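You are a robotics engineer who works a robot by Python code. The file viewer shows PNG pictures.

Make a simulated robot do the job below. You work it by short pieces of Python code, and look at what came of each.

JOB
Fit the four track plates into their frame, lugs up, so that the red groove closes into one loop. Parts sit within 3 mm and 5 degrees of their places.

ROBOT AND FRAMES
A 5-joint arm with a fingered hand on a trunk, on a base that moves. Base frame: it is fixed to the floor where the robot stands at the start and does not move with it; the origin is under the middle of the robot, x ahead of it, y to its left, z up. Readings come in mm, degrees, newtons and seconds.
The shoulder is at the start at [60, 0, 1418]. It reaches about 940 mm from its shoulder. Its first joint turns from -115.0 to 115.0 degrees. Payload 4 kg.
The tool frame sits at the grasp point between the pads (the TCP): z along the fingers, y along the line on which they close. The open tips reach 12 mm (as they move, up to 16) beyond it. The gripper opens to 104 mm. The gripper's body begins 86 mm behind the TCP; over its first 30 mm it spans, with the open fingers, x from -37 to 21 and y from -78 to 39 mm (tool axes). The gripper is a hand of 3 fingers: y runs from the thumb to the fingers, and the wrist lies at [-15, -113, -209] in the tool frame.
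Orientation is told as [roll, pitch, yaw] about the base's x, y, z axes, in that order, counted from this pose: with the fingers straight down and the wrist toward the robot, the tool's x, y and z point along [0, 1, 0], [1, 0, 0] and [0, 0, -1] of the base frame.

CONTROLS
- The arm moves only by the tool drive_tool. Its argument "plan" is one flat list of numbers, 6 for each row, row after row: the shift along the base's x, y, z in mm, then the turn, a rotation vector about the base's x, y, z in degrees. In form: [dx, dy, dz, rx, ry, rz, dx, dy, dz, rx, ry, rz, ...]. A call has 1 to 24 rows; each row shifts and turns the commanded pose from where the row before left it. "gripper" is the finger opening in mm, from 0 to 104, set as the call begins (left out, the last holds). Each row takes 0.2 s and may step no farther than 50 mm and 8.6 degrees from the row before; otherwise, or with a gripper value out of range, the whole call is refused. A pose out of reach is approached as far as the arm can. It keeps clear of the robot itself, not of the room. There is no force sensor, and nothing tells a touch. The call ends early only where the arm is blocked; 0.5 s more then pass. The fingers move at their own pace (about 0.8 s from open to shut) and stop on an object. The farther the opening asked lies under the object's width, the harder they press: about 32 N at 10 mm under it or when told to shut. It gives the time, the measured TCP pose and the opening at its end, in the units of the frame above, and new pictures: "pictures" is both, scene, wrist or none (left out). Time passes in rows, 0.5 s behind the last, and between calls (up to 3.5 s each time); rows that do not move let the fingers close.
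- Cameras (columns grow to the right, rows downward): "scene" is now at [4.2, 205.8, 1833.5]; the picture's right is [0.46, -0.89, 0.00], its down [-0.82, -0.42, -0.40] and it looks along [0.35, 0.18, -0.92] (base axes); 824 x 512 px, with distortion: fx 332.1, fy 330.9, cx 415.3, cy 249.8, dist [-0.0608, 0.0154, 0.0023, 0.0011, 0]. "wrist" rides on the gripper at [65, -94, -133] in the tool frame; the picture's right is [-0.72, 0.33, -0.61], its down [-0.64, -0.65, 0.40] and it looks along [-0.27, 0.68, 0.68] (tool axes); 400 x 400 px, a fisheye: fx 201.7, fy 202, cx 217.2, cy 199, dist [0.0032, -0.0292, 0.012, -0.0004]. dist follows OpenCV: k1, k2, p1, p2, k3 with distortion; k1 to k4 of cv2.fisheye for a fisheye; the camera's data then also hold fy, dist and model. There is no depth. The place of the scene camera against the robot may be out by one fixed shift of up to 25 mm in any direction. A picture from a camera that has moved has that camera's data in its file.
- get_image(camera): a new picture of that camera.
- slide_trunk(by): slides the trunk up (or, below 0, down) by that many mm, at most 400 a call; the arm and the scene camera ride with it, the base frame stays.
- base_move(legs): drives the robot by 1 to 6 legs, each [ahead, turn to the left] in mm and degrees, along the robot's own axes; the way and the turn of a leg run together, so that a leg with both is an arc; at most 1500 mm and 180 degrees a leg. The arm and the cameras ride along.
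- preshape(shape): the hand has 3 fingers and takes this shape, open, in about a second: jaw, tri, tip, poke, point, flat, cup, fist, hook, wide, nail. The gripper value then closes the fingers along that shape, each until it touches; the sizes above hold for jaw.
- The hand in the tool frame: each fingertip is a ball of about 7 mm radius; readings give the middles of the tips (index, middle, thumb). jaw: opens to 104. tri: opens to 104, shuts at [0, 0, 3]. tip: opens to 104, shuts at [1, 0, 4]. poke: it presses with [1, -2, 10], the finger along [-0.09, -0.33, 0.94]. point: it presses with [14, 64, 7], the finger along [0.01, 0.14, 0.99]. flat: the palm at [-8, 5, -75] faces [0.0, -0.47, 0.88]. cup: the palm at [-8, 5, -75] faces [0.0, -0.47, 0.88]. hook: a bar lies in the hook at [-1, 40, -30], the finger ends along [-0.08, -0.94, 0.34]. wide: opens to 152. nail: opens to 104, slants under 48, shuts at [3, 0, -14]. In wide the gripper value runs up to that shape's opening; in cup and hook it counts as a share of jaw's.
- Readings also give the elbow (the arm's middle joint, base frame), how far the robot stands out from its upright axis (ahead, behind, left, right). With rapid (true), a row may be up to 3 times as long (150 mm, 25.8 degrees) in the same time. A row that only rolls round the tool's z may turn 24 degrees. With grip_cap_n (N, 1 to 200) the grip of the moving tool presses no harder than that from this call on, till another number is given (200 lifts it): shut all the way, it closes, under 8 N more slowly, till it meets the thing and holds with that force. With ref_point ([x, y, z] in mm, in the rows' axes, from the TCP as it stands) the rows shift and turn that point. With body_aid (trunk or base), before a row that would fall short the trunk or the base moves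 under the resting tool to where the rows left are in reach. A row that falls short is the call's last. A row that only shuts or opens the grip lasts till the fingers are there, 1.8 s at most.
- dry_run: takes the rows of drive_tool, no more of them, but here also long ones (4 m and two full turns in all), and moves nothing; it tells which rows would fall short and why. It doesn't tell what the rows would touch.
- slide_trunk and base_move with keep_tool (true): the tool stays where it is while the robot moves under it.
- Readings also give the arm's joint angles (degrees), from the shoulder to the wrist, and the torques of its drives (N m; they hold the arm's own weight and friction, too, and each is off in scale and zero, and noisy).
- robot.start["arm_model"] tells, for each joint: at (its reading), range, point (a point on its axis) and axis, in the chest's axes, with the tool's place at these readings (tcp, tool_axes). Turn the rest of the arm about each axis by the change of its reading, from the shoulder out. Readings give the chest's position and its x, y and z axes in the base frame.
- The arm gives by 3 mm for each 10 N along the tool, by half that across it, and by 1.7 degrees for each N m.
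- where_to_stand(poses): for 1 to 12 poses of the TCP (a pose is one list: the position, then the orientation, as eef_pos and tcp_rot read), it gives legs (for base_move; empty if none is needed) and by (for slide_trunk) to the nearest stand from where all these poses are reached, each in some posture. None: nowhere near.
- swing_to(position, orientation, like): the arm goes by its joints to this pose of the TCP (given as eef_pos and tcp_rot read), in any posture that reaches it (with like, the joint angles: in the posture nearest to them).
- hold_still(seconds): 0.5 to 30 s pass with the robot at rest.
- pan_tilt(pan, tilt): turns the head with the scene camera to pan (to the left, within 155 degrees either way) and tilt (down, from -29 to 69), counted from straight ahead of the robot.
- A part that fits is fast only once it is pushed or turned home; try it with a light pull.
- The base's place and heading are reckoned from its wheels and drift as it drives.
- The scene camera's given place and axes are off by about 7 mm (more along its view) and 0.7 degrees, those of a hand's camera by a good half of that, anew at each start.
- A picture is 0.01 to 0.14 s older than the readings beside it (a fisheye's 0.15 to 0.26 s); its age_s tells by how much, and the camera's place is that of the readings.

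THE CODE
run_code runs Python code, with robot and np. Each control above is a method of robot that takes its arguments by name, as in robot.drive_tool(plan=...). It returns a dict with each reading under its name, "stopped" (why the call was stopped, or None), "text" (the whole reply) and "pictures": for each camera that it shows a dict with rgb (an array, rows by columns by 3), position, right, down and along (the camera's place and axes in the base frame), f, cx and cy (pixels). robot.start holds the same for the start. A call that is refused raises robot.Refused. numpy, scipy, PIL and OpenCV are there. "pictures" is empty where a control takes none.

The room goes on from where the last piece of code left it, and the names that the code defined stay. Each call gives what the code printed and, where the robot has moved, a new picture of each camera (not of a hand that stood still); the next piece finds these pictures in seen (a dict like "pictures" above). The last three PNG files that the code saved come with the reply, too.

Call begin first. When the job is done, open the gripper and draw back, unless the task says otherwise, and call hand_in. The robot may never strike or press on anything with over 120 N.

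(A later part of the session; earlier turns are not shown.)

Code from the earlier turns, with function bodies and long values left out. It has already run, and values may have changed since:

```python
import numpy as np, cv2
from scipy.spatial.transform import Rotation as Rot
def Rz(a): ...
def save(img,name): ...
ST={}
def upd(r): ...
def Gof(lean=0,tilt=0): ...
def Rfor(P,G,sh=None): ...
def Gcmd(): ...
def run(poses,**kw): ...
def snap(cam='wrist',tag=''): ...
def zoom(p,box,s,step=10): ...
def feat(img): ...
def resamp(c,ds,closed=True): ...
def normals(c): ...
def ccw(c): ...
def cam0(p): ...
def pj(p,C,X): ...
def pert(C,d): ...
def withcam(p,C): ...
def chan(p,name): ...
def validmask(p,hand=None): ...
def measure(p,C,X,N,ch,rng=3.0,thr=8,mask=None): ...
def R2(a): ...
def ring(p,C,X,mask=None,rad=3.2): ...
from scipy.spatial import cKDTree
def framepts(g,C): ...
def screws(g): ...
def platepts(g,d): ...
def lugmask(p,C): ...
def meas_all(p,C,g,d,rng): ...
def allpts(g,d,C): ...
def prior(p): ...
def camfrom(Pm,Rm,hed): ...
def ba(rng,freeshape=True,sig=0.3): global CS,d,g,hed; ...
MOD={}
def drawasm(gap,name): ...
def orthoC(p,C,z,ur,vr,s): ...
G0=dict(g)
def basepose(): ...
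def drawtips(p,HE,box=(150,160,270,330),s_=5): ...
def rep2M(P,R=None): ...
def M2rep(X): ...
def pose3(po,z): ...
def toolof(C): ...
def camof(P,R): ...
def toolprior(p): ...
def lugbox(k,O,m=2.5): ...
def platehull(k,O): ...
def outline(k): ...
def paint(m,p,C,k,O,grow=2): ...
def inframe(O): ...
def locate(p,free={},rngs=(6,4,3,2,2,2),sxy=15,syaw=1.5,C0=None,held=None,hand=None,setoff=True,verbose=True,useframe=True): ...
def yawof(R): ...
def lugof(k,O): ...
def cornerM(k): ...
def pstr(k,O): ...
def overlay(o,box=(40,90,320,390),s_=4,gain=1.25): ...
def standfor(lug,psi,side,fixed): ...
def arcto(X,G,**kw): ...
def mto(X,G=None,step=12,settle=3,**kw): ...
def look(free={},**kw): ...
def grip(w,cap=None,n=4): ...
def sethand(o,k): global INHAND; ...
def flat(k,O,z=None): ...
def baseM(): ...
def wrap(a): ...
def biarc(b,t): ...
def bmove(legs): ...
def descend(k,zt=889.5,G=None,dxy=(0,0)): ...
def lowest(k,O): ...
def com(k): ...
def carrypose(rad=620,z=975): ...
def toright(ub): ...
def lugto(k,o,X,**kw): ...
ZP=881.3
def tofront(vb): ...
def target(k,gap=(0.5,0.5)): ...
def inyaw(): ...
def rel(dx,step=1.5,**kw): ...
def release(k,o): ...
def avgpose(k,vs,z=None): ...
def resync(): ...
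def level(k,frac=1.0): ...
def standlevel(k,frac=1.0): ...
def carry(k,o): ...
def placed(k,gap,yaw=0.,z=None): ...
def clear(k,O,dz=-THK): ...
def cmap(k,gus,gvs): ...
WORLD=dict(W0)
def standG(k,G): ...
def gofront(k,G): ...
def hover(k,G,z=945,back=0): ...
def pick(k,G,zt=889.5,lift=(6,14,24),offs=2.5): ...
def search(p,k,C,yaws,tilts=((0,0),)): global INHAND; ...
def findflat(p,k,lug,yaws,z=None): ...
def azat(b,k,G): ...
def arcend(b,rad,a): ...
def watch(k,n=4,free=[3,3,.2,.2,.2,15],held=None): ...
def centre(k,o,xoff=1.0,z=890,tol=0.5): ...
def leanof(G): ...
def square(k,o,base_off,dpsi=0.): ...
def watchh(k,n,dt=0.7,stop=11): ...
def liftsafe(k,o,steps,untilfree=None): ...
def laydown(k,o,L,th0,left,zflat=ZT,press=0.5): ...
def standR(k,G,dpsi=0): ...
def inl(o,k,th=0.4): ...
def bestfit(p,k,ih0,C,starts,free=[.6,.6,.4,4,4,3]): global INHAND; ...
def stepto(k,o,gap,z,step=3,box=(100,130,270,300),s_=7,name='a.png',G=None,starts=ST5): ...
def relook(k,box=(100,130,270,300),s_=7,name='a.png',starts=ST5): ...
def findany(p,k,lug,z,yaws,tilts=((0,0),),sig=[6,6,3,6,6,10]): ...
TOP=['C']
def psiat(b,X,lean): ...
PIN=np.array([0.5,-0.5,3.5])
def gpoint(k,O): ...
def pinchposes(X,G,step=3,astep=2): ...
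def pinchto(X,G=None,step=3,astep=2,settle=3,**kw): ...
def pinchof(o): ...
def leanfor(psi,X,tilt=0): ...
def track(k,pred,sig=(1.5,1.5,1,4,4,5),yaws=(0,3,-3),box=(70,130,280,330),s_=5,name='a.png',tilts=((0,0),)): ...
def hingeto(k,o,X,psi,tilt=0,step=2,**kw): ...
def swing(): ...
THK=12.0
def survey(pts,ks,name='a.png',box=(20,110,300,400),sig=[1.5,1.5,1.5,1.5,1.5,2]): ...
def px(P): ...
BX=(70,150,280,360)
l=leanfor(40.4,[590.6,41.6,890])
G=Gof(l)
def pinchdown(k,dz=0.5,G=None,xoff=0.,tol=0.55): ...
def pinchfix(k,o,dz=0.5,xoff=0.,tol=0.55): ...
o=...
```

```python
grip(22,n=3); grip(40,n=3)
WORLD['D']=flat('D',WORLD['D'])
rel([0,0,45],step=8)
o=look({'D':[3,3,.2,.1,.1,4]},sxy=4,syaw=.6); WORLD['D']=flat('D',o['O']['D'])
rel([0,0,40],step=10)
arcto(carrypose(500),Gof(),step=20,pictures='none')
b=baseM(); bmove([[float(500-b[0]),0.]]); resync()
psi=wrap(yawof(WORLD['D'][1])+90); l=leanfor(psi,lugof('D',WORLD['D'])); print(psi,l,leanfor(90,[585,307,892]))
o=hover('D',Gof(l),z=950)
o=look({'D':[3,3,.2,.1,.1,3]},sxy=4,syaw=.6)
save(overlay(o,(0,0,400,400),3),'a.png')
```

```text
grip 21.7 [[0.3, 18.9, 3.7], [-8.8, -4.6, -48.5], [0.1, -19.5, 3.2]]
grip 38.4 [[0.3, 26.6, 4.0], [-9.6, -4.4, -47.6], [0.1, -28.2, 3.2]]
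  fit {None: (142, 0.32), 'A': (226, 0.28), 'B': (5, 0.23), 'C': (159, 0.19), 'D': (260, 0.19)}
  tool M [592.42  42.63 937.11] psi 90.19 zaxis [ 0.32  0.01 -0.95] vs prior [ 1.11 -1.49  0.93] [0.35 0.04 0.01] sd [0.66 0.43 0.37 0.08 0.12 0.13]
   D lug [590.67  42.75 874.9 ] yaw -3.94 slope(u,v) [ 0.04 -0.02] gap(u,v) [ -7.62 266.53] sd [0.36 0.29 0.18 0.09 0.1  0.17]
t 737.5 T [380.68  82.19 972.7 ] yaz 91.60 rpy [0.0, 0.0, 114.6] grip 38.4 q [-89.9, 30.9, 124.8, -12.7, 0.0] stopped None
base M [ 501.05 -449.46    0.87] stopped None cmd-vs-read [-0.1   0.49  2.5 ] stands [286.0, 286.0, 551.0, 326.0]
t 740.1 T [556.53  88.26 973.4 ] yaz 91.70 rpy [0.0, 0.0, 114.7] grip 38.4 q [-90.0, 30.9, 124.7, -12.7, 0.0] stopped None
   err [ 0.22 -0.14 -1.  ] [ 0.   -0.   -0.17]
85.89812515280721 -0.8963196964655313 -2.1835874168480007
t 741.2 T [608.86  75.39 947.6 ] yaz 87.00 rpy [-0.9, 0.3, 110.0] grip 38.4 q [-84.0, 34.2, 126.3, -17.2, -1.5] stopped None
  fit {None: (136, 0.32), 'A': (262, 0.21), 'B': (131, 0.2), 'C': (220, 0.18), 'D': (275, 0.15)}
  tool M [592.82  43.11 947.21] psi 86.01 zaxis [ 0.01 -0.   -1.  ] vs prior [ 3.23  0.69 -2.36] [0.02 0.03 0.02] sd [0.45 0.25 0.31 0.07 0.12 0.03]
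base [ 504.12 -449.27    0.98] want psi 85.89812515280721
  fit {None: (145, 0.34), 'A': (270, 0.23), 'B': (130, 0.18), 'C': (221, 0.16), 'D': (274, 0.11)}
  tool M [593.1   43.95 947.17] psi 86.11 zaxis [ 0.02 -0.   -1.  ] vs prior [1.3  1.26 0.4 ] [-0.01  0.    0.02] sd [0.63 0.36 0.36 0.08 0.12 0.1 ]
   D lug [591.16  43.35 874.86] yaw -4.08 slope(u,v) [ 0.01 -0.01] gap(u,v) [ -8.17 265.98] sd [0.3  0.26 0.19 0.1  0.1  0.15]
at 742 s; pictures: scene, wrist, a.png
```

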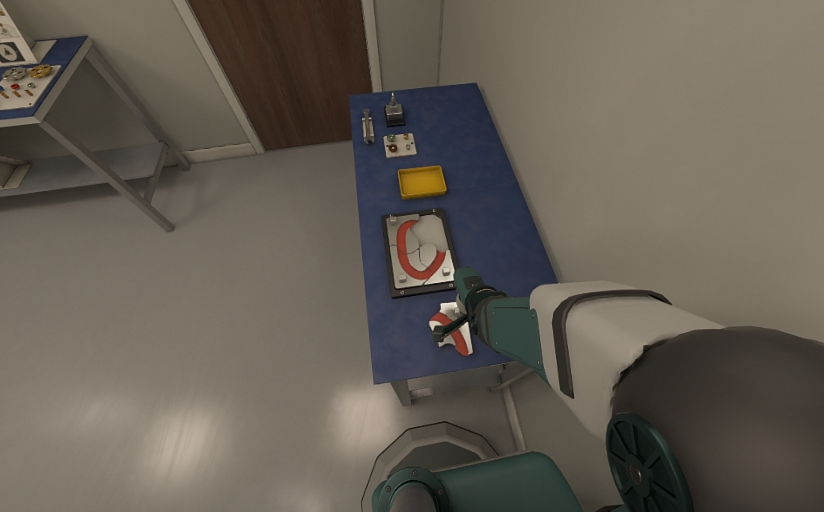

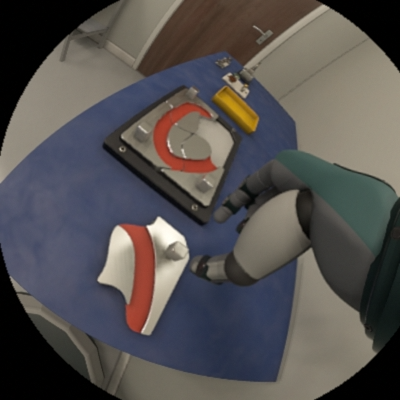

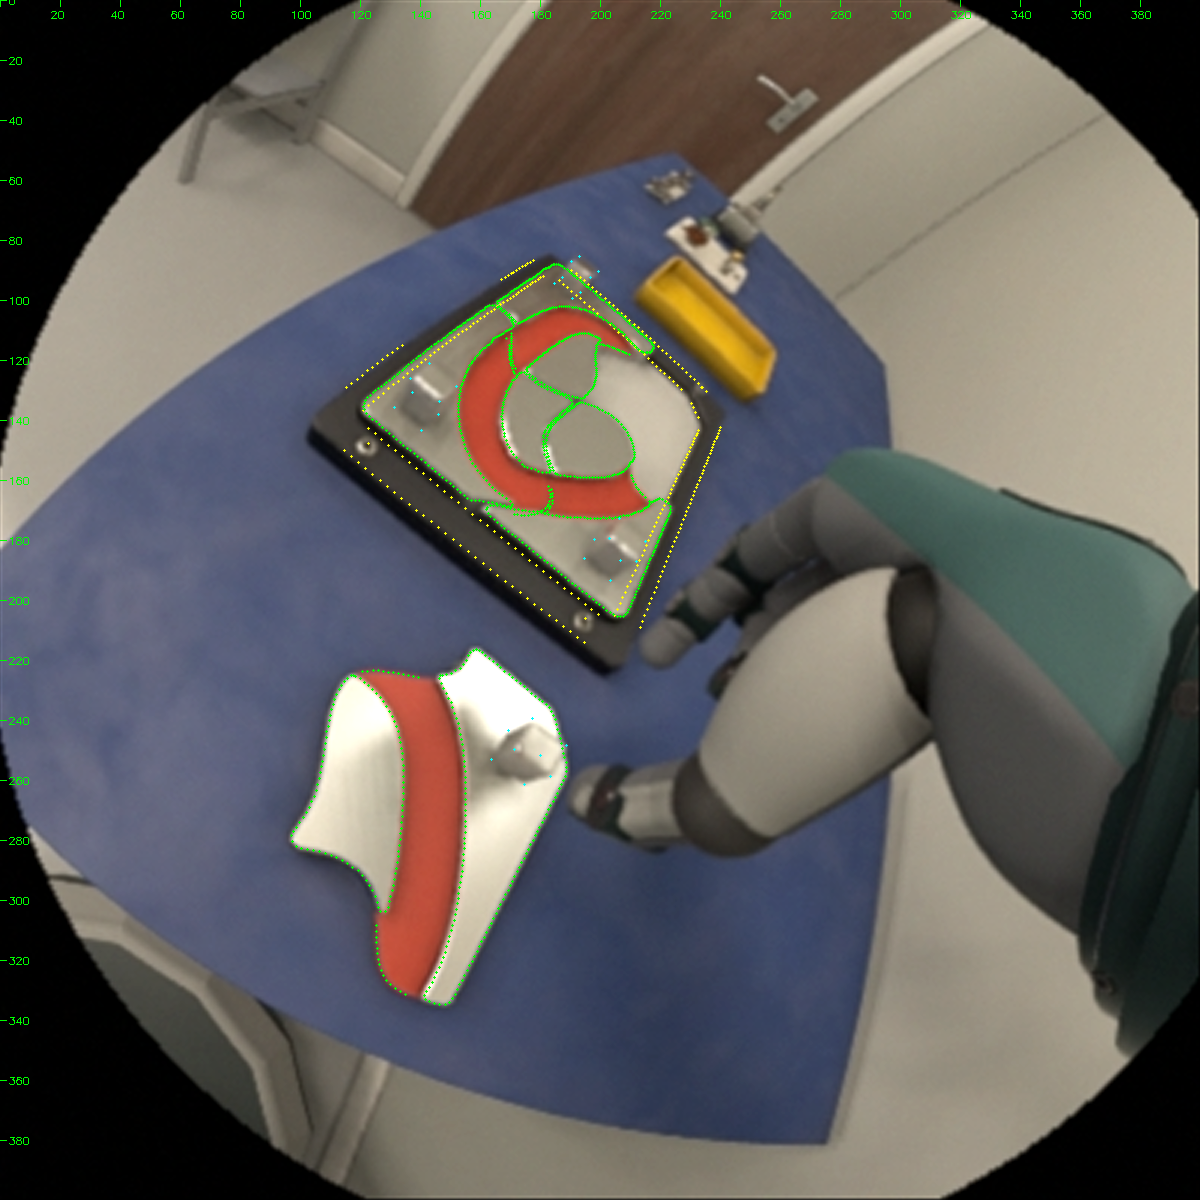

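```python
WORLD['D']=flat('D',o['O']['D'])
o=pinchdown('D',dz=0.0,xoff=0.5)
grip(22,cap=10,n=3); grip(0,cap=10,n=5)
o=track('D',WORLD['D'],box=BX)
def up(k,o,dz,**kw):
    rel([0,0,dz],step=3); O=o['O'][k]
    return track(k,(O[0]+[0,0,dz],O[1]),sig=(1.5,1.5,1.5,6,6,6),yaws=(0,),tilts=((0,0),(3,-3),(0,-5),(5,0)),box=BX,**kw)
for dz in(4,4,4,4):
    if swing(): print('SWING'); break
    o=up('D',o,dz)
```

```text
h 25 err [ 1.18 -0.45 -0.16] psi 86.16
  h 10 err [0.25 0.98 0.87] psi 86.20
  h 0 err [ 0.16  0.08 -0.22] psi 86.15
  fix err [ 0.66  0.05 -0.22] psi 86.15
  fix err [ 0.68  0.06 -0.24] psi 86.13
  fix err [-0.9   0.04 -0.51] psi 86.20
  fix err [0.16 0.1  0.31] psi 86.16
grip 21.1 [[-0.2, 18.0, 4.0], [-9.6, -4.4, -47.6], [0.0, -18.9, 2.1]]
grip 12.8 [[0.2, 11.6, 2.3], [-8.6, -3.4, -56.2], [-0.7, -11.9, 2.6]]
[179, 179, 179] lug [591.32  43.51 874.98] yaw -3.39 slope(u,v) [ 0.62 -0.06] gap(u,v) [ -8.03 265.55] psi 86.4 low 874.3
     pinch-gp [-0.02 -0.98 -0.07] grip 12.8 0.2 -0.7 clear {'wu': -6.81, 'wv': 262.41} tq [-0.51, -18.33, -2.92, -0.98, 0.12]
[183, 183, 183, 183] lug [591.92  43.63 877.97] yaw -3.28 slope(u,v) [1.55 1.63] gap(u,v) [ -8.55 265.39] psi 86.4 low 874.4
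     pinch-gp [-0.09 -1.09 -0.04] grip 12.8 0.2 -0.7 clear {'wu': -7.55, 'wv': 262.05} tq [-0.39, -17.9, -3.12, -0.84, 0.15]
[187, 187, 187, 187] lug [592.37  45.52 883.  ] yaw -2.52 slope(u,v) [4.81 3.92] gap(u,v) [ -8.45 263.25] psi 86.5 low 873.5
     pinch-gp [-0.4  -1.13  0.22] grip 12.8 0.2 -0.7 clear {'wu': -8.41, 'wv': 260.2} tq [-0.58, -18.18, -3.06, -0.84, 0.17]
[198, 198, 198, 198] lug [593.03  45.67 887.11] yaw -2.48 slope(u,v) [7.33 5.23] gap(u,v) [ -8.82 263.12] psi 86.3 low 873.6
     pinch-gp [-0.4  -1.15  0.17] grip 12.8 0.2 -0.7 clear {'wu': -9.39, 'wv': 259.89} tq [-0.67, -18.13, -3.34, -0.9, 0.14]
[217, 217, 217, 217] lug [593.83  47.14 891.08] yaw -1.96 slope(u,v) [10.66  6.93] gap(u,v) [ -8.89 261.53] psi 86.4 low 872.3
     pinch-gp [-0.46 -1.1   0.19] grip 12.8 0.2 -0.1 clear {'wu': -10.54, 'wv': 258.47} tq [-0.39, -18.01, -3.64, -0.91, 0.17]
at 762 s; pictures: scene, wrist, a.png
```

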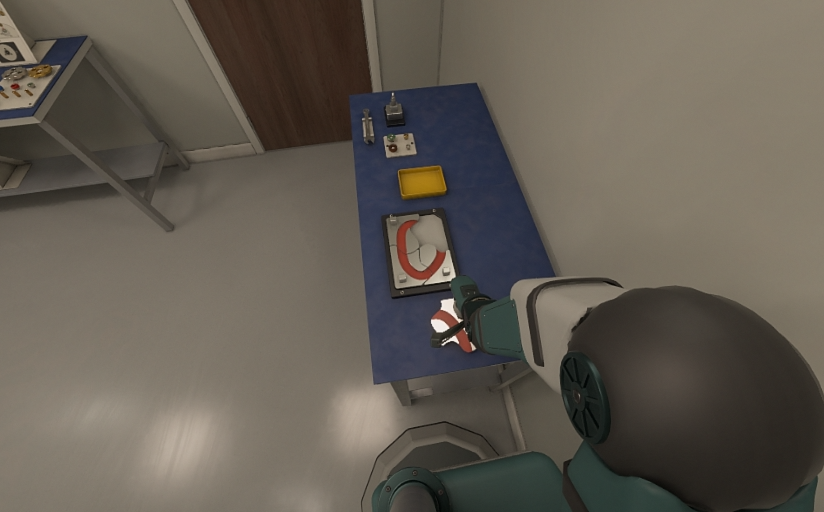

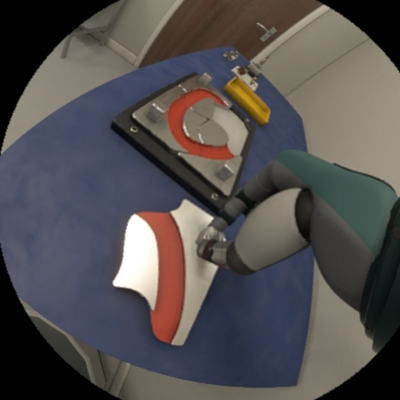

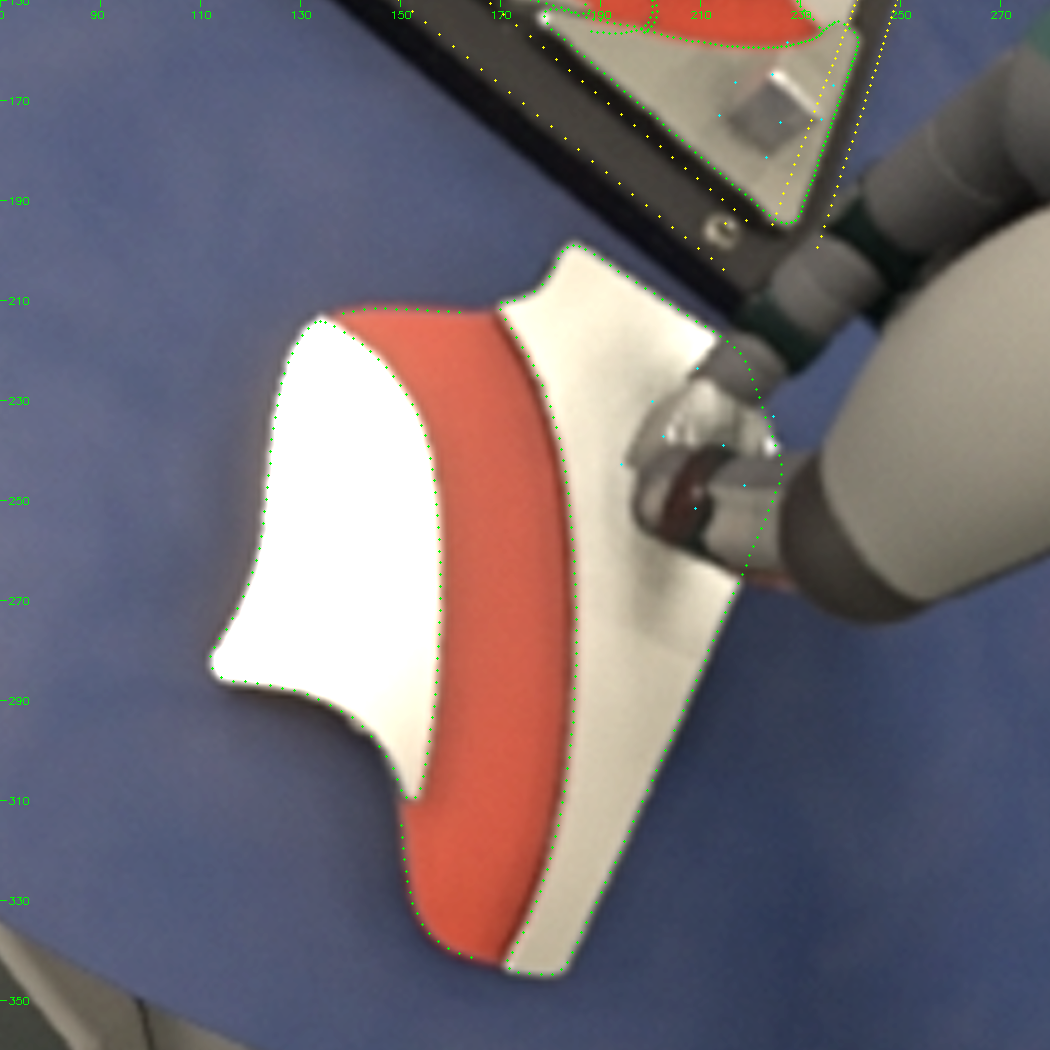

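```python
for dz in(4,4,4,4,4):
    if swing(): print('SWING'); break
    o=up('D',o,dz)
    if lowest('D',o['O']['D'])>876.5: break
```

```text
[217, 217, 217, 217] lug [593.96  46.1  894.9 ] yaw -1.92 slope(u,v) [10.98  7.05] gap(u,v) [ -8.94 262.56] psi 86.4 low 875.7
     pinch-gp [-0.48 -1.11  0.2 ] grip 12.8 0.2 -0.1 clear {'wu': -10.72, 'wv': 259.53} tq [-0.85, -18.53, -3.31, -0.95, 0.13]
[218, 218, 218, 218] lug [594.32  45.5  898.65] yaw -1.97 slope(u,v) [11.06  7.1 ] gap(u,v) [ -9.32 263.19] psi 86.3 low 879.3
     pinch-gp [-0.48 -1.09  0.16] grip 12.8 0.2 -0.1 clear {'wu': -11.09, 'wv': 260.1} tq [-0.68, -18.18, -3.66, -0.93, 0.2]
at 766 s; pictures: scene, wrist, a.png
```

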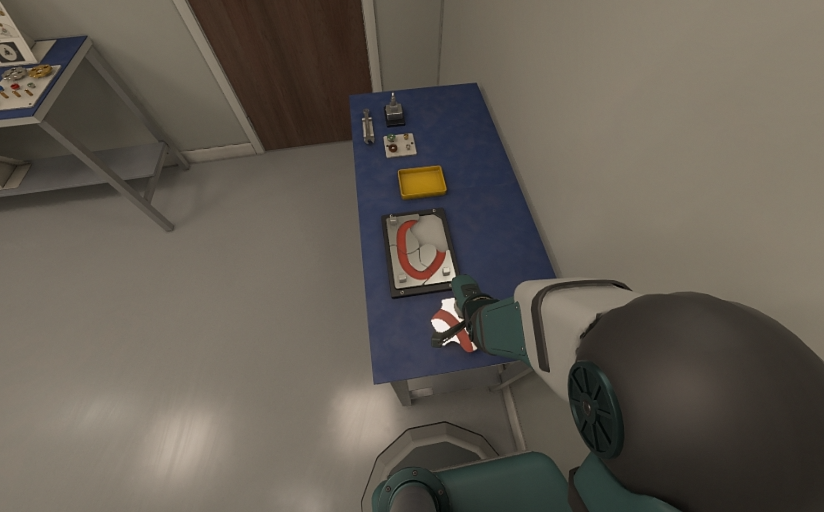

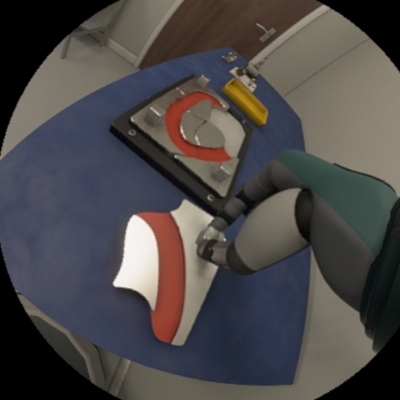

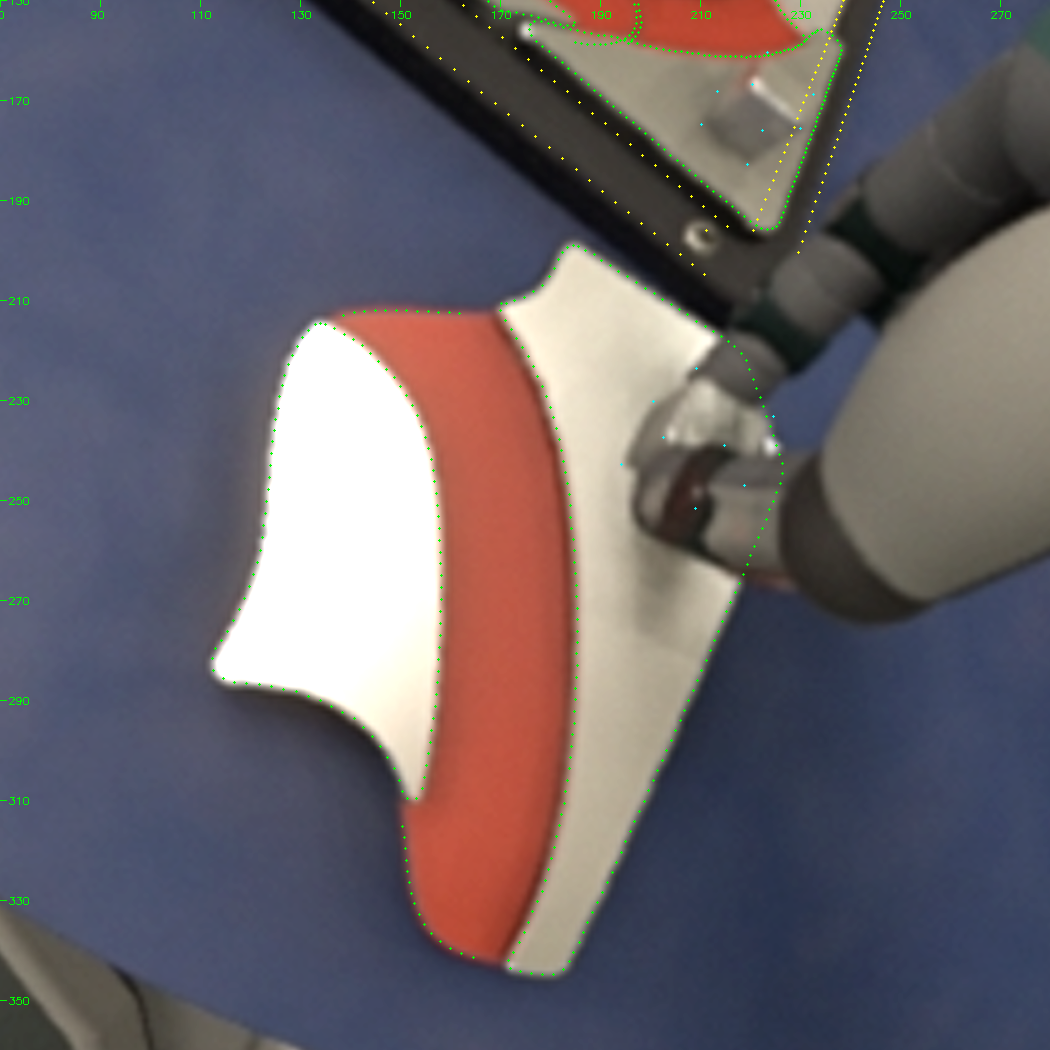

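```python
O=o['O']['D']; g=gpoint('D',O); off=pinchof(o)-g
X0=g+off; X1=np.r_[g[:2],951.]+off; X2=np.r_[585.3,307.0,951.]+off
G1=Gcmd(); G2=Gof(leanfor(88.8,X2))
pinchto(X1,step=6,settle=0)
print(ST['fingertips'],ST['grip_width'])
if not swing():
    s=np.linspace(0,1,25)[1:]; s=s*s*(3-2*s); l1,l2=leanof(G1),leanof(G2); poses=[]
    for t in s:
        q=M2rep(X1+t*(X2-X1)); G_=Gof(l1+t*(l2-l1)); R=Rfor(q,G_); P=q-R@PIN; poses.append((P,Rfor(P,G_)))
    run(poses,pictures='none'); print(ST['fingertips'],ST['grip_width'])
    pinchto(X2-[0,0,17],step=5,settle=1); TOP[0]='D'
    dR=Rz(88.8-o['psi']); pred=(X2-[0,0,17]-off+dR@(O[0]-g),dR@O[1])
    upd(robot.hold_still(seconds=0.5)); p=snap(); sethand(o,'D')
    o=locate(p,{'D':[1,1,.8,4,4,4]},held='D',sxy=6,syaw=.8,rngs=(8,6,4,3,2,2)); WORLD['D']=o['O']['D']
    o=track('D',WORLD['D'],box=(40,120,280,360))
```

```text
[[0.2, 11.6, 2.3], [-9.6, -2.0, -58.9], [-0.1, -12.1, 2.2]] 12.1
[[0.2, 11.6, 2.3], [-9.6, -2.0, -58.9], [-0.1, -12.1, 2.2]] 12.1
  inhand lug [-1.76  2.1  14.41] rot [-88.47  -7.82 -10.74]
  fit {None: (51, 0.22), 'A': (148, 0.4), 'B': (240, 0.21), 'C': (174, 0.15), 'D': (248, 0.14)}
  tool M [584.79 310.27 938.95] psi 88.77 zaxis [ 0.02 -0.   -1.  ] vs prior [-0.32  3.11  1.76] [-0.12  0.07  0.02] sd [0.52 0.44 0.17 0.12 0.15 0.07]
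   D lug [588.76 313.22 924.53] yaw -0.02 slope(u,v) [17.08  9.23] gap(u,v) [-0.86 -5.11] sd [0.31 0.27 0.4  0.39 0.62 0.2 ]
[223, 223, 223] lug [588.82 313.26 924.55] yaw -0.05 slope(u,v) [16.99  9.02] gap(u,v) [-0.99 -5.15] psi 88.7 low 897.9
     pinch-gp [-1.18 -1.77  0.71] grip 12.1 0.2 -0.1 clear {'B': 0.19, 'C': 4.54, 'wu': -9.5, 'wv': -6.92} tq [-0.93, -27.31, -8.06, -0.86, 0.16]
at 775 s; pictures: scene, wrist, a.png
```

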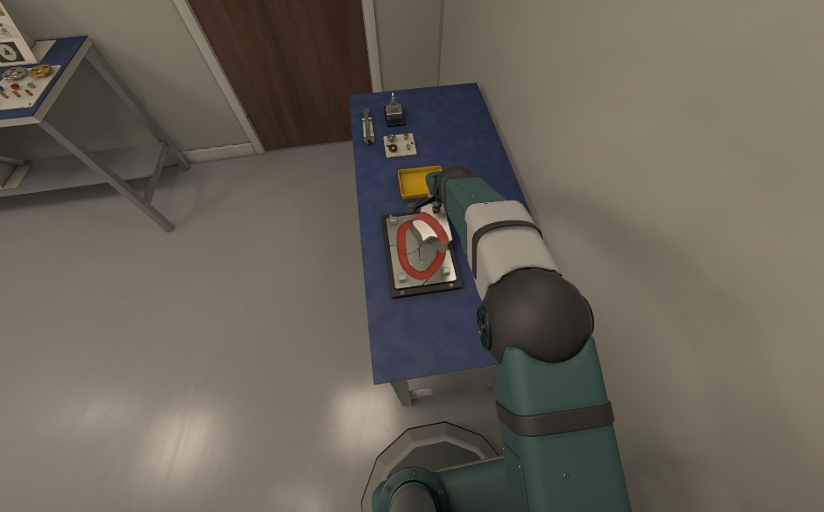

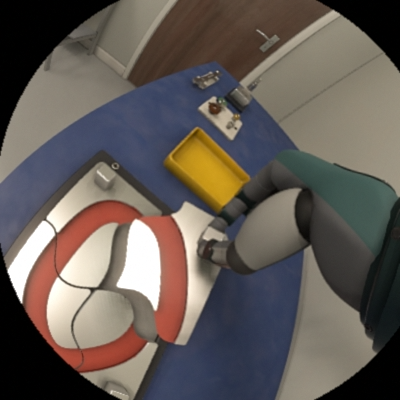

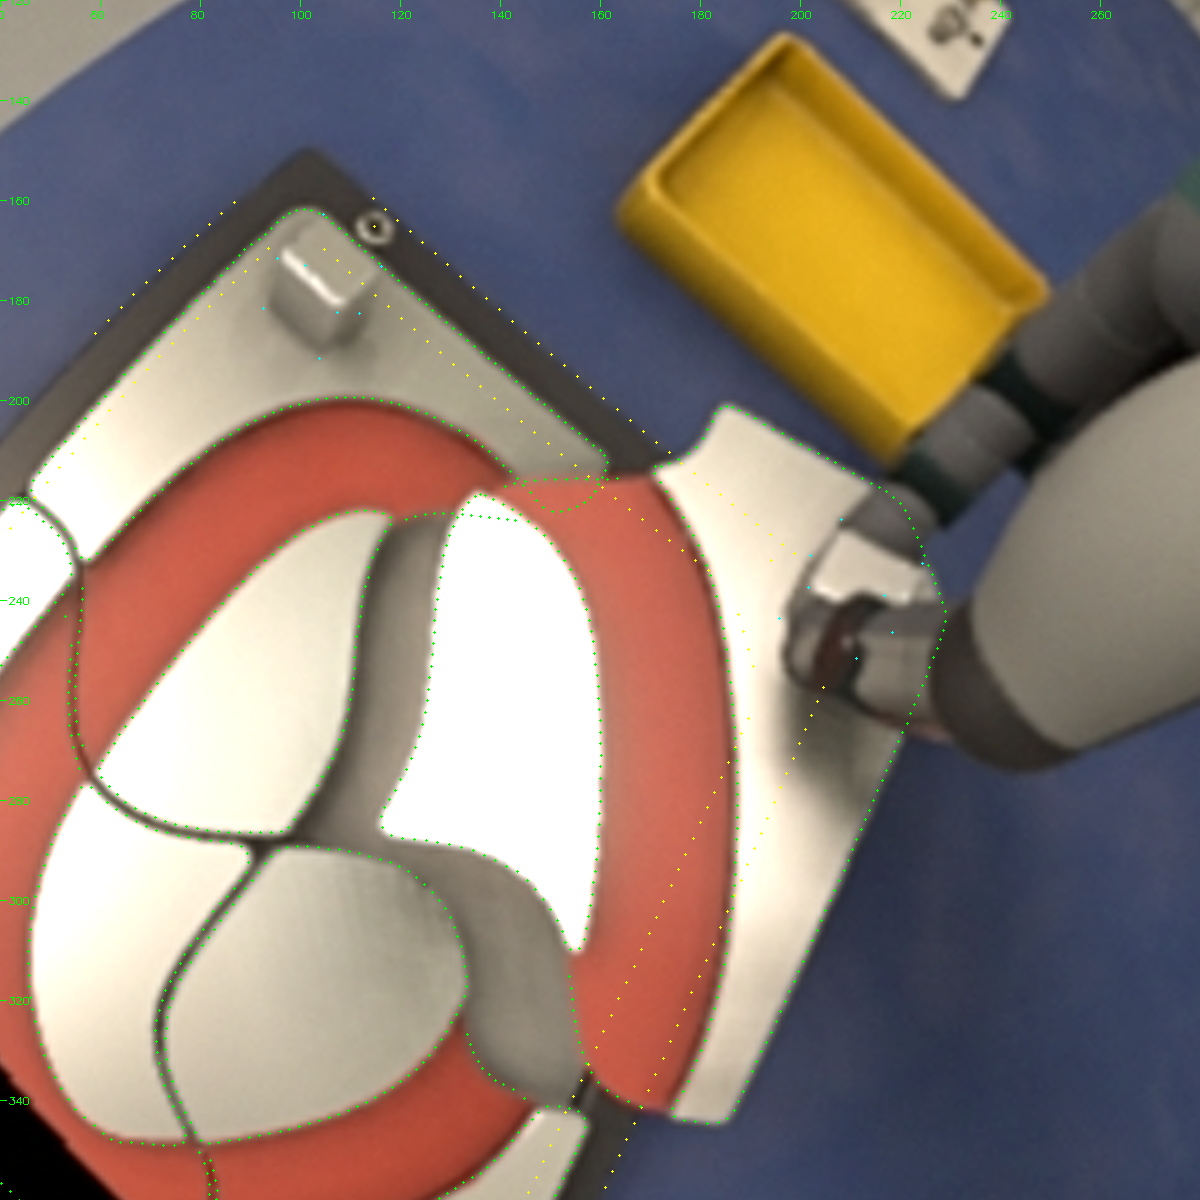

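```python
def clear3(k,O,m=0.0):
    M=MOD[k]; s_=M['T']!=1; nk=(M['N3'][s_]@O[1].T)[:,:2]; out={}
    XX=np.vstack([np.c_[M['P'][s_],np.full(s_.sum(),dz)]@O[1].T+O[0] for dz in(0,-3,-6,-9,-12)]); NK=np.vstack([nk]*5)
    t_=XX[:,2]<ZP+m; X=XX[t_,:2]; nk=NK[t_]
    for j in 'ABC':
        if not len(X): break
        J=MOD[j]; t=(J['T']!=1)&~J['side']; Y=(J['X'][t]@WORLD[j][1].T+WORLD[j][0])[:,:2]; N=(J['N3'][t]@WORLD[j][1].T)[:,:2]
        dd,i=cKDTree(Y).query(X); sd=np.sum((X-Y[i])*N[i],1)
        ok=(dd<9)&(np.sum(nk*N[i],1)<-0.8)&(np.sqrt(np.maximum(dd**2-sd**2,0))<1.6)
        if ok.sum()>3: a=np.argsort(sd[ok])[1]; out[j]=(round(float(sd[ok][a]),1),np.round(X[ok][a]).astype(int).tolist())
    t_=XX[:,2]<G0['zr']+m
    if t_.any():
        L=(XX[t_,:2]-[G0['fu'],G0['fv']])@R2(G0['fa']); out['wu']=round(float(G0['hb']-L[:,0].max()),1); out['wv']=round(float(G0['ha']-L[:,1].max()),1)
    L=(XX[:,:2]-[G0['fu'],G0['fv']])@R2(G0['fa']); ov=(L[:,0]>G0['hb']+0.3)|(L[:,1]>G0['ha']+0.3)
    if ov.any(): out['over rim by']=round(float(XX[ov,2].min()-G0['zr']),1)
    out['floor']=round(float(XX[:,2].min()-(ZP-THK)),1)
    return out
def posefrom(k,g,su,sv,yaw):
    R=Rot.from_rotvec(np.radians([sv,-su,0])).as_matrix()@Rz(yaw); return np.array(g,float)-R@np.r_[MOD[k]['lug'],11.],R
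O=o['O']['D']; g=gpoint('D',O); print(g,pstr('D',posefrom('D',g,17,9,0)))
for X in([585.6,311.4,918],[584,308,918],[582,307,918],[582,305,918]):
    print(X,clear3('D',(O[0]+np.array(X)-g,O[1])))
for z,su,sv in((912,12,7.3),(912,15,5),(906,7,6),(906,11,3),(902,4,5),(902,8,2),(898,2,3),(898,5,1),(895,1,1.4)):
    for X in([584.5,307.5],[583,306.5]):
        print(z,su,sv,X,clear3('D',posefrom('D',[*X,z],su,sv,0.1)))
```

```text
[585.56 311.52 934.91] lug [588.76 313.22 924.52] yaw -1.22 slope(u,v) [16.68  8.83] gap(u,v) [-1.54 -4.7 ]
[585.6, 311.4, 918] {'B': (0.2, [537, 311]), 'C': (3.9, [546, 240]), 'wu': 45.8, 'wv': 34.2, 'over rim by': 10.3, 'floor': 0.4}
[584, 308, 918] {'B': (2.1, [534, 308]), 'C': (1.1, [545, 236]), 'wu': 47.4, 'wv': 37.6, 'over rim by': 10.3, 'floor': 0.4}
[582, 307, 918] {'B': (1.8, [536, 309]), 'C': (0.9, [545, 236]), 'wu': 49.4, 'wv': 38.6, 'over rim by': 11.5, 'floor': 0.4}
[582, 305, 918] {'B': (3.4, [538, 308]), 'C': (-1.0, [545, 234]), 'wu': 49.4, 'wv': 40.6, 'over rim by': 11.5, 'floor': 0.4}
912 12 7.3 [584.5, 307.5] {'B': (1.1, [533, 308]), 'C': (1.8, [544, 237]), 'wu': 44.0, 'wv': 32.7, 'over rim by': 6.2, 'floor': 0.4}
912 12 7.3 [583, 306.5] {'B': (1.1, [534, 308]), 'C': (1.5, [542, 235]), 'wu': 45.5, 'wv': 33.7, 'over rim by': 6.7, 'floor': 0.4}
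912 15 5 [584.5, 307.5] {'B': (2.6, [534, 307]), 'C': (0.2, [544, 235]), 'wu': 48.4, 'wv': 27.4, 'over rim by': 7.6, 'floor': 0.8}
912 15 5 [583, 306.5] {'B': (2.6, [532, 306]), 'C': (-0.1, [544, 234]), 'wu': 49.9, 'wv': 28.4, 'over rim by': 7.9, 'floor': 0.8}
906 7 6 [584.5, 307.5] {'B': (0.2, [532, 309]), 'C': (2.1, [544, 237]), 'wu': 4.4, 'wv': 30.8, 'over rim by': 0.6, 'floor': 0.0}
906 7 6 [583, 306.5] {'B': (0.3, [531, 308]), 'C': (1.1, [582, 214]), 'wu': 5.9, 'wv': 31.8, 'over rim by': 0.9, 'floor': 0.0}
906 11 3 [584.5, 307.5] {'B': (2.1, [535, 308]), 'C': (0.2, [543, 234]), 'wu': 41.2, 'wv': 22.1, 'over rim by': 3.0, 'floor': 0.1}
906 11 3 [583, 306.5] {'B': (1.6, [520, 281]), 'C': (0.0, [541, 233]), 'wu': 42.7, 'wv': 23.1, 'over rim by': 7.1, 'floor': 0.1}
902 4 5 [584.5, 307.5] {'B': (-0.0, [531, 308]), 'C': (1.4, [582, 214]), 'wu': -1.1, 'wv': 26.7, 'over rim by': -2.7, 'floor': -0.2}
902 4 5 [583, 306.5] {'B': (-0.4, [527, 262]), 'C': (-0.4, [581, 213]), 'wu': 0.4, 'wv': 27.7, 'over rim by': 3.9, 'floor': -0.2}
902 8 2 [584.5, 307.5] {'B': (1.7, [532, 306]), 'C': (0.5, [541, 234]), 'wu': 24.7, 'wv': 0.4, 'over rim by': 0.3, 'floor': -0.2}
902 8 2 [583, 306.5] {'B': (0.1, [523, 270]), 'C': (-0.1, [581, 214]), 'wu': 26.2, 'wv': 1.4, 'over rim by': 3.7, 'floor': -0.2}
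898 2 3 [584.5, 307.5] {'B': (0.2, [532, 308]), 'C': (0.4, [582, 214]), 'wu': -0.2, 'wv': -0.4, 'over rim by': -0.0, 'floor': 0.1}
898 2 3 [583, 306.5] {'B': (-1.4, [526, 261]), 'C': (-1.4, [580, 213]), 'wu': 1.3, 'wv': 0.6, 'floor': 0.1}
898 5 1 [584.5, 307.5] {'B': (0.7, [529, 260]), 'C': (0.5, [592, 210]), 'wu': 0.3, 'wv': -0.2, 'over rim by': 0.1, 'floor': -0.5}
898 5 1 [583, 306.5] {'B': (-1.0, [528, 259]), 'C': (-1.0, [581, 212]), 'wu': 1.8, 'wv': 0.8, 'floor': -0.5}
895 1 1.4 [584.5, 307.5] {'B': (-0.1, [527, 262]), 'C': (-0.2, [581, 213]), 'wu': 0.2, 'wv': -0.4, 'over rim by': -2.8, 'floor': -0.0}
895 1 1.4 [583, 306.5] {'B': (-1.8, [526, 261]), 'C': (-2.0, [580, 212]), 'wu': 1.7, 'wv': 0.6, 'floor': -0.0}
at 775 s; pictures: none, as the robot has not moved
```

```python
BX=(60,150,270,360)
def down(o,X,psi,tilts=((0,0),(-2,2),(0,4),(-3,0)),**kw):
    o=hingeto('D',o,X,psi,step=3,box=BX,yaws=(0,),tilts=tilts,sig=(1.2,1.2,1,4,4,3),**kw); O=o['O']['D']
    print('     gp',gpoint('D',O),clear3('D',O)); return o
o=down(o,[584,308.4,931],89)
for X in([584,308.3,924],[584,308.2,918],[584.2,307.8,913]):
    if swing(): print('SWING'); break
    o=down(o,X,89.2)
    if lowest('D',o['O']['D'])>max(X[2]-37,881.3)+3: print('hung up?'); break
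```

```text
[224, 224, 224, 224] lug [586.22 309.29 920.18] yaw -0.03 slope(u,v) [16.9   8.97] gap(u,v) [ 1.59 -1.19] psi 88.7 low 893.7
     pinch-gp [-1.2  -1.72  0.7 ] grip 12.1 0.2 -0.1 clear {'B': 1.81, 'C': 1.45, 'wu': -6.88, 'wv': -2.94} tq [-0.54, -27.73, -7.38, -0.92, 0.16]
     gp [582.97 307.57 930.55] {'over rim by': 23.4, 'floor': 13.0}
[218, 217, 217, 217] lug [588.86 309.97 913.83] yaw -0.15 slope(u,v) [17.65  8.69] gap(u,v) [-1.01 -1.85] psi 89.3 low 887.0
     pinch-gp [-1.03 -1.93  0.61] grip 12.2 0.2 -0.1 clear {'B': 3.02, 'C': 1.23, 'wu': -9.46, 'wv': -3.62} tq [-0.51, -26.98, -7.74, -0.96, 0.19]
     gp [585.47 308.3  924.16] {'C': (1.1, [550, 238]), 'over rim by': 17.2, 'floor': 6.4}
[218, 218, 217, 217] lug [586.34 309.72 906.95] yaw -0.20 slope(u,v) [16.95  8.09] gap(u,v) [ 1.27 -1.62] psi 89.3 low 881.5
     pinch-gp [-0.89 -2.01  0.56] grip 12.4 0.2 -0.1 clear {'B': 1.57, 'C': 1.79, 'wu': -6.36, 'wv': -3.3} tq [-0.47, -27.21, -7.34, -0.87, 0.19]
     gp [583.09 308.17 917.34] {'B': (1.6, [533, 307]), 'C': (1.5, [546, 237]), 'wu': 50.7, 'wv': 32.0, 'over rim by': 11.5, 'floor': 0.8}
[210, 209, 209, 209] lug [586.04 309.5  901.97] yaw 0.41 slope(u,v) [14.92  5.92] gap(u,v) [ 1.21 -1.74] psi 89.3 low 881.1
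     pinch-gp [-0.84 -2.13  0.72] grip 11.9 0.6 -0.1 clear {'B': 1.8, 'C': 0.92, 'wu': -5.43, 'wv': -2.75} tq [-0.61, -27.26, -7.8, -0.98, 0.17]
     gp [583.17 308.37 912.52] {'B': (1.7, [535, 309]), 'C': (0.8, [544, 236]), 'wu': 46.5, 'wv': 26.9, 'over rim by': 8.1, 'floor': 0.3}
at 782 s; pictures: scene, wrist, a.png
```

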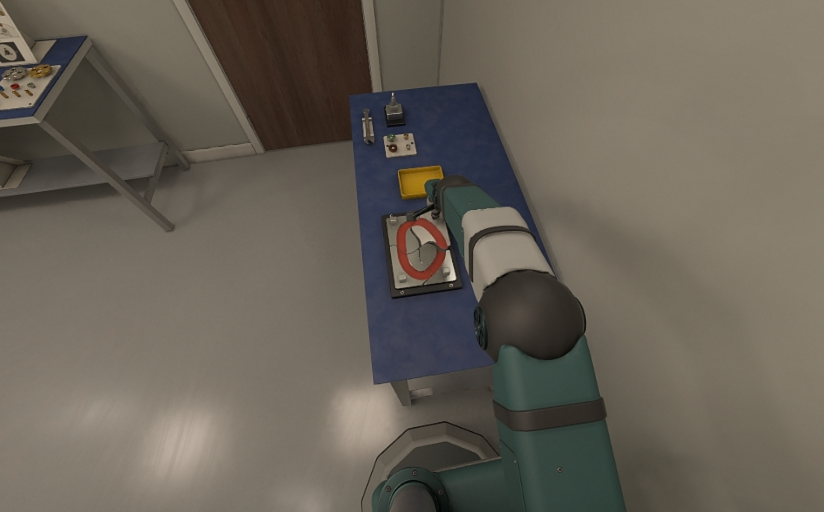

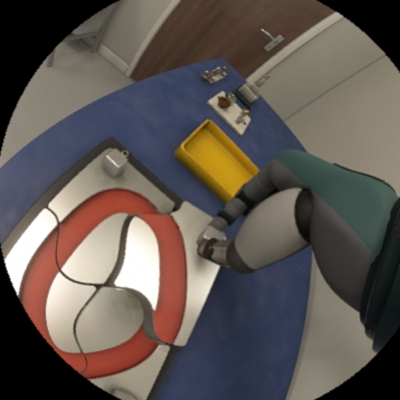

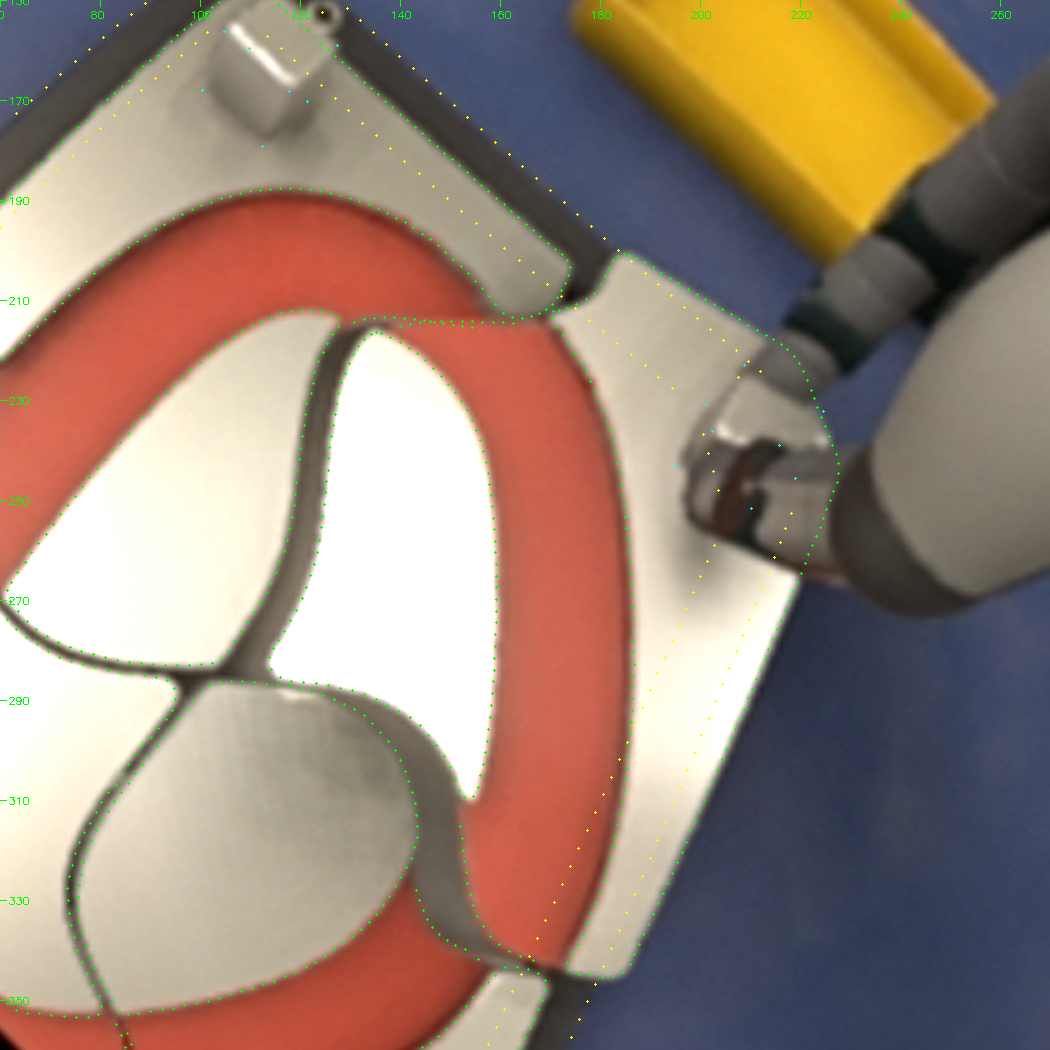

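```python
for X in([583.8,308.1,908.5],[583.8,307.8,904.5],[583.8,307.6,901]):
    if swing(): print('SWING'); break
    o=down(o,X,89.3,tilts=((0,0),(-2,2),(0,4),(-1,3)))
    if lowest('D',o['O']['D'])>882.8: print('hung up?'); break
```

```text
[207, 207, 207, 206] lug [586.16 308.54 898.01] yaw 0.04 slope(u,v) [13.35  4.22] gap(u,v) [ 0.5  -0.72] psi 89.3 low 880.6
     pinch-gp [-0.59 -2.67  0.97] grip 11.8 0.6 0.2 clear {'B': 2.19, 'C': 0.68, 'wu': -3.97, 'wv': -1.58} tq [-0.65, -26.58, -7.03, -0.83, 0.19]
     gp [583.59 307.73 908.67] {'B': (1.9, [534, 307]), 'C': (0.5, [544, 235]), 'wu': 44.1, 'wv': 22.5, 'over rim by': 4.7, 'floor': -0.4}
[184, 184, 183, 183] lug [586.78 309.61 893.21] yaw 0.91 slope(u,v) [9.79 2.88] gap(u,v) [-0.23 -2.15] psi 89.3 low 880.5
     pinch-gp [-1.03 -2.78  1.14] grip 11.4 0.6 0.2 clear {'B': 1.81, 'C': 0.74, 'wu': -4.79, 'wv': -2.38} tq [-0.63, -26.01, -6.86, -0.69, 0.18]
     gp [584.9  309.05 904.03] {'B': (1.4, [533, 307]), 'C': (0.5, [543, 235]), 'wu': 32.0, 'wv': 15.6, 'over rim by': 1.3, 'floor': -0.5}
[167, 166, 166, 166] lug [584.46 307.37 889.68] yaw 0.38 slope(u,v) [7.73 2.15] gap(u,v) [1.62 0.27] psi 89.3 low 879.7
     pinch-gp [-0.88 -3.09  1.42] grip 11.4 0.6 0.2 clear {'B': 1.6, 'C': 0.51, 'wu': -1.09, 'wv': -0.06} tq [-0.6, -26.41, -7.0, -0.7, 0.15]
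     gp [582.98 306.96 900.58] {'B': (0.2, [528, 261]), 'C': (0.4, [540, 233]), 'wu': 14.0, 'wv': 0.1, 'over rim by': 2.0, 'floor': -1.4}
at 787 s; pictures: scene, wrist, a.png
```

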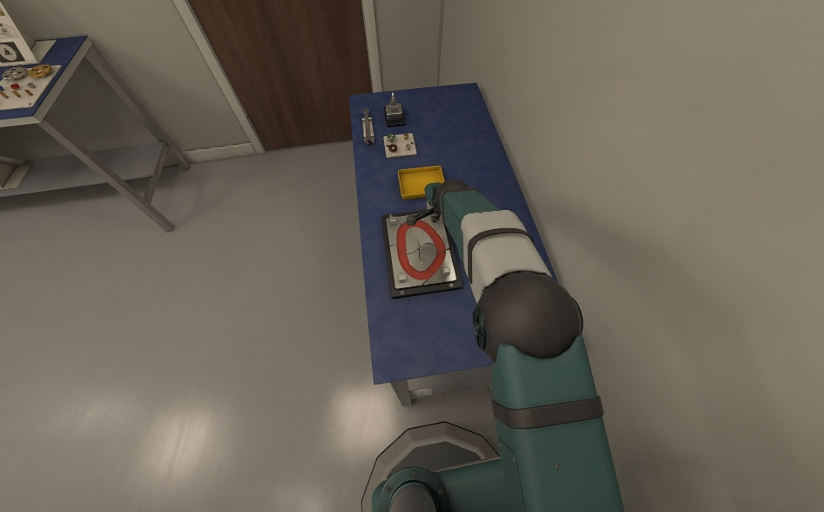

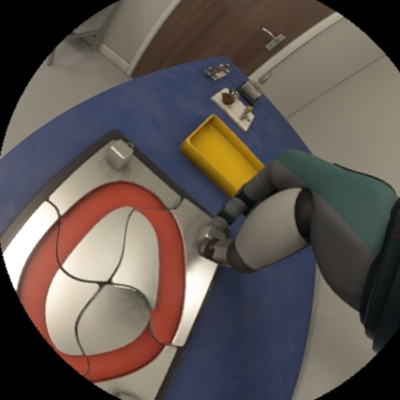

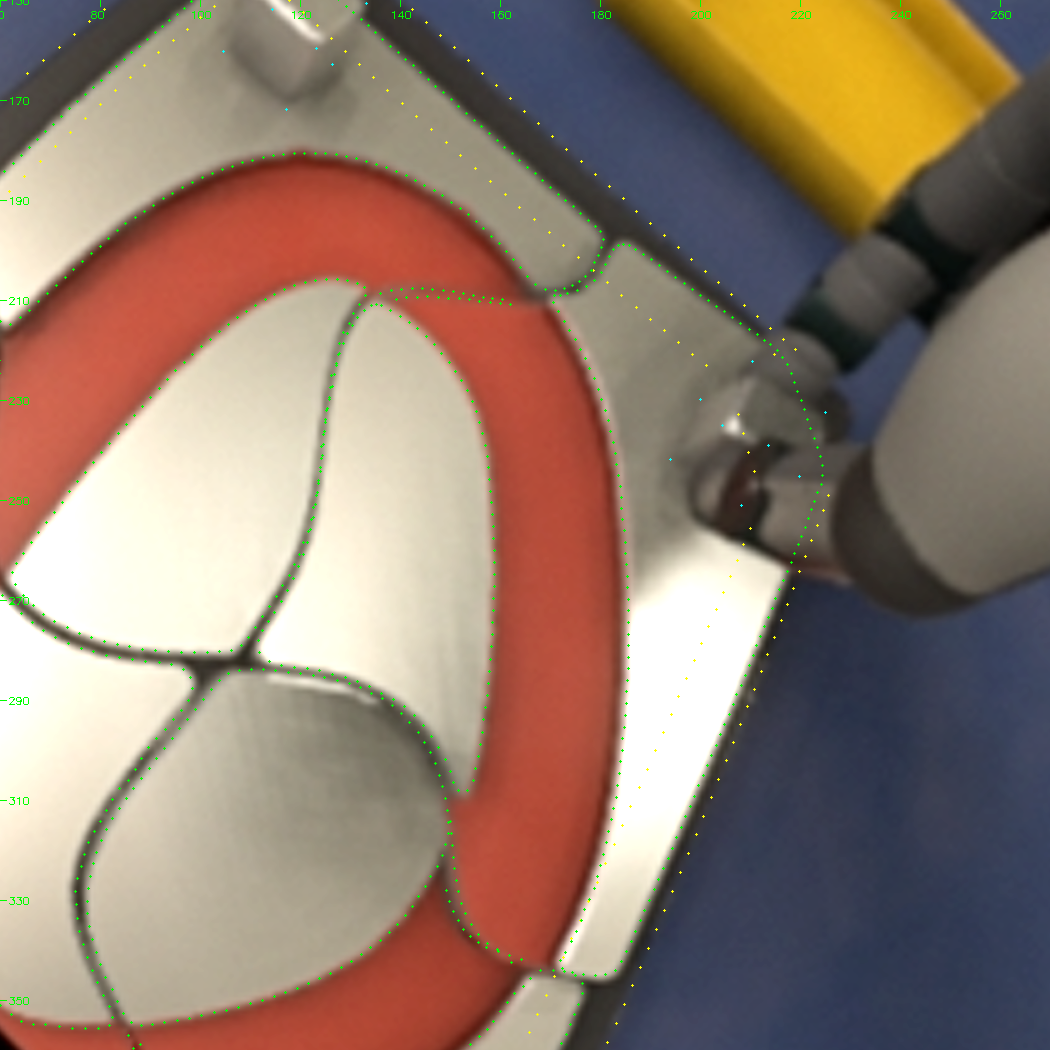

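```python
for X in([583.8,307.1,897.6],[584.4,307.1,894.6],[584.8,307.1,891.8]):
    if swing(): print('SWING'); break
    o=down(o,X,89.4,tilts=((0,0),(-1,2),(0,3)))
    if gpoint('D',o['O']['D'])[2]>X[2]+1.6: print('hung up?'); break
```

```text
[153, 152, 152] lug [585.06 307.63 886.06] yaw 0.27 slope(u,v) [5.18 0.97] gap(u,v) [0.77 0.03] psi 89.3 low 879.6
     pinch-gp [-0.78 -3.09  1.59] grip 11.4 0.6 0.2 clear {'B': 1.3, 'C': 0.64, 'wu': -0.88, 'wv': -0.14} tq [-0.35, -26.15, -7.27, -0.9, 0.13]
     gp [584.06 307.45 897.02] {'B': (0.4, [529, 260]), 'C': (0.2, [582, 213]), 'wu': -1.0, 'wv': -0.2, 'over rim by': -0.8, 'floor': -1.6}
[135, 135, 135] lug [584.61 306.87 884.47] yaw 0.20 slope(u,v) [3.58 0.38] gap(u,v) [1.11 0.82] psi 89.3 low 880.1
     pinch-gp [-0.83 -2.96  1.39] grip 11.3 0.6 0.2 clear {'B': 0.1, 'C': -0.53, 'wu': -0.03, 'wv': 0.73} tq [-0.67, -26.36, -6.57, -0.69, 0.09]
     gp [583.92 306.8  895.45] {'B': (-0.5, [528, 259]), 'C': (-0.9, [581, 212]), 'wu': -0.1, 'wv': 0.7, 'floor': -1.2}
[138, 138, 138] lug [584.98 306.81 881.77] yaw 0.35 slope(u,v) [0.99 0.11] gap(u,v) [0.76 0.82] psi 89.3 low 880.6
     pinch-gp [-1.06 -3.    1.2 ] grip 11.7 0.6 -0.3 clear {'B': -0.08, 'C': -0.55, 'wu': -0.13, 'wv': 0.85} tq [-1.27, -25.06, -6.52, -0.59, 0.21]
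     gp [584.79 306.79 892.77] {'B': (-0.2, [529, 259]), 'C': (-0.6, [582, 212]), 'wu': -0.2, 'wv': 0.8, 'floor': -0.7}
at 791 s; pictures: scene, wrist, a.png
```

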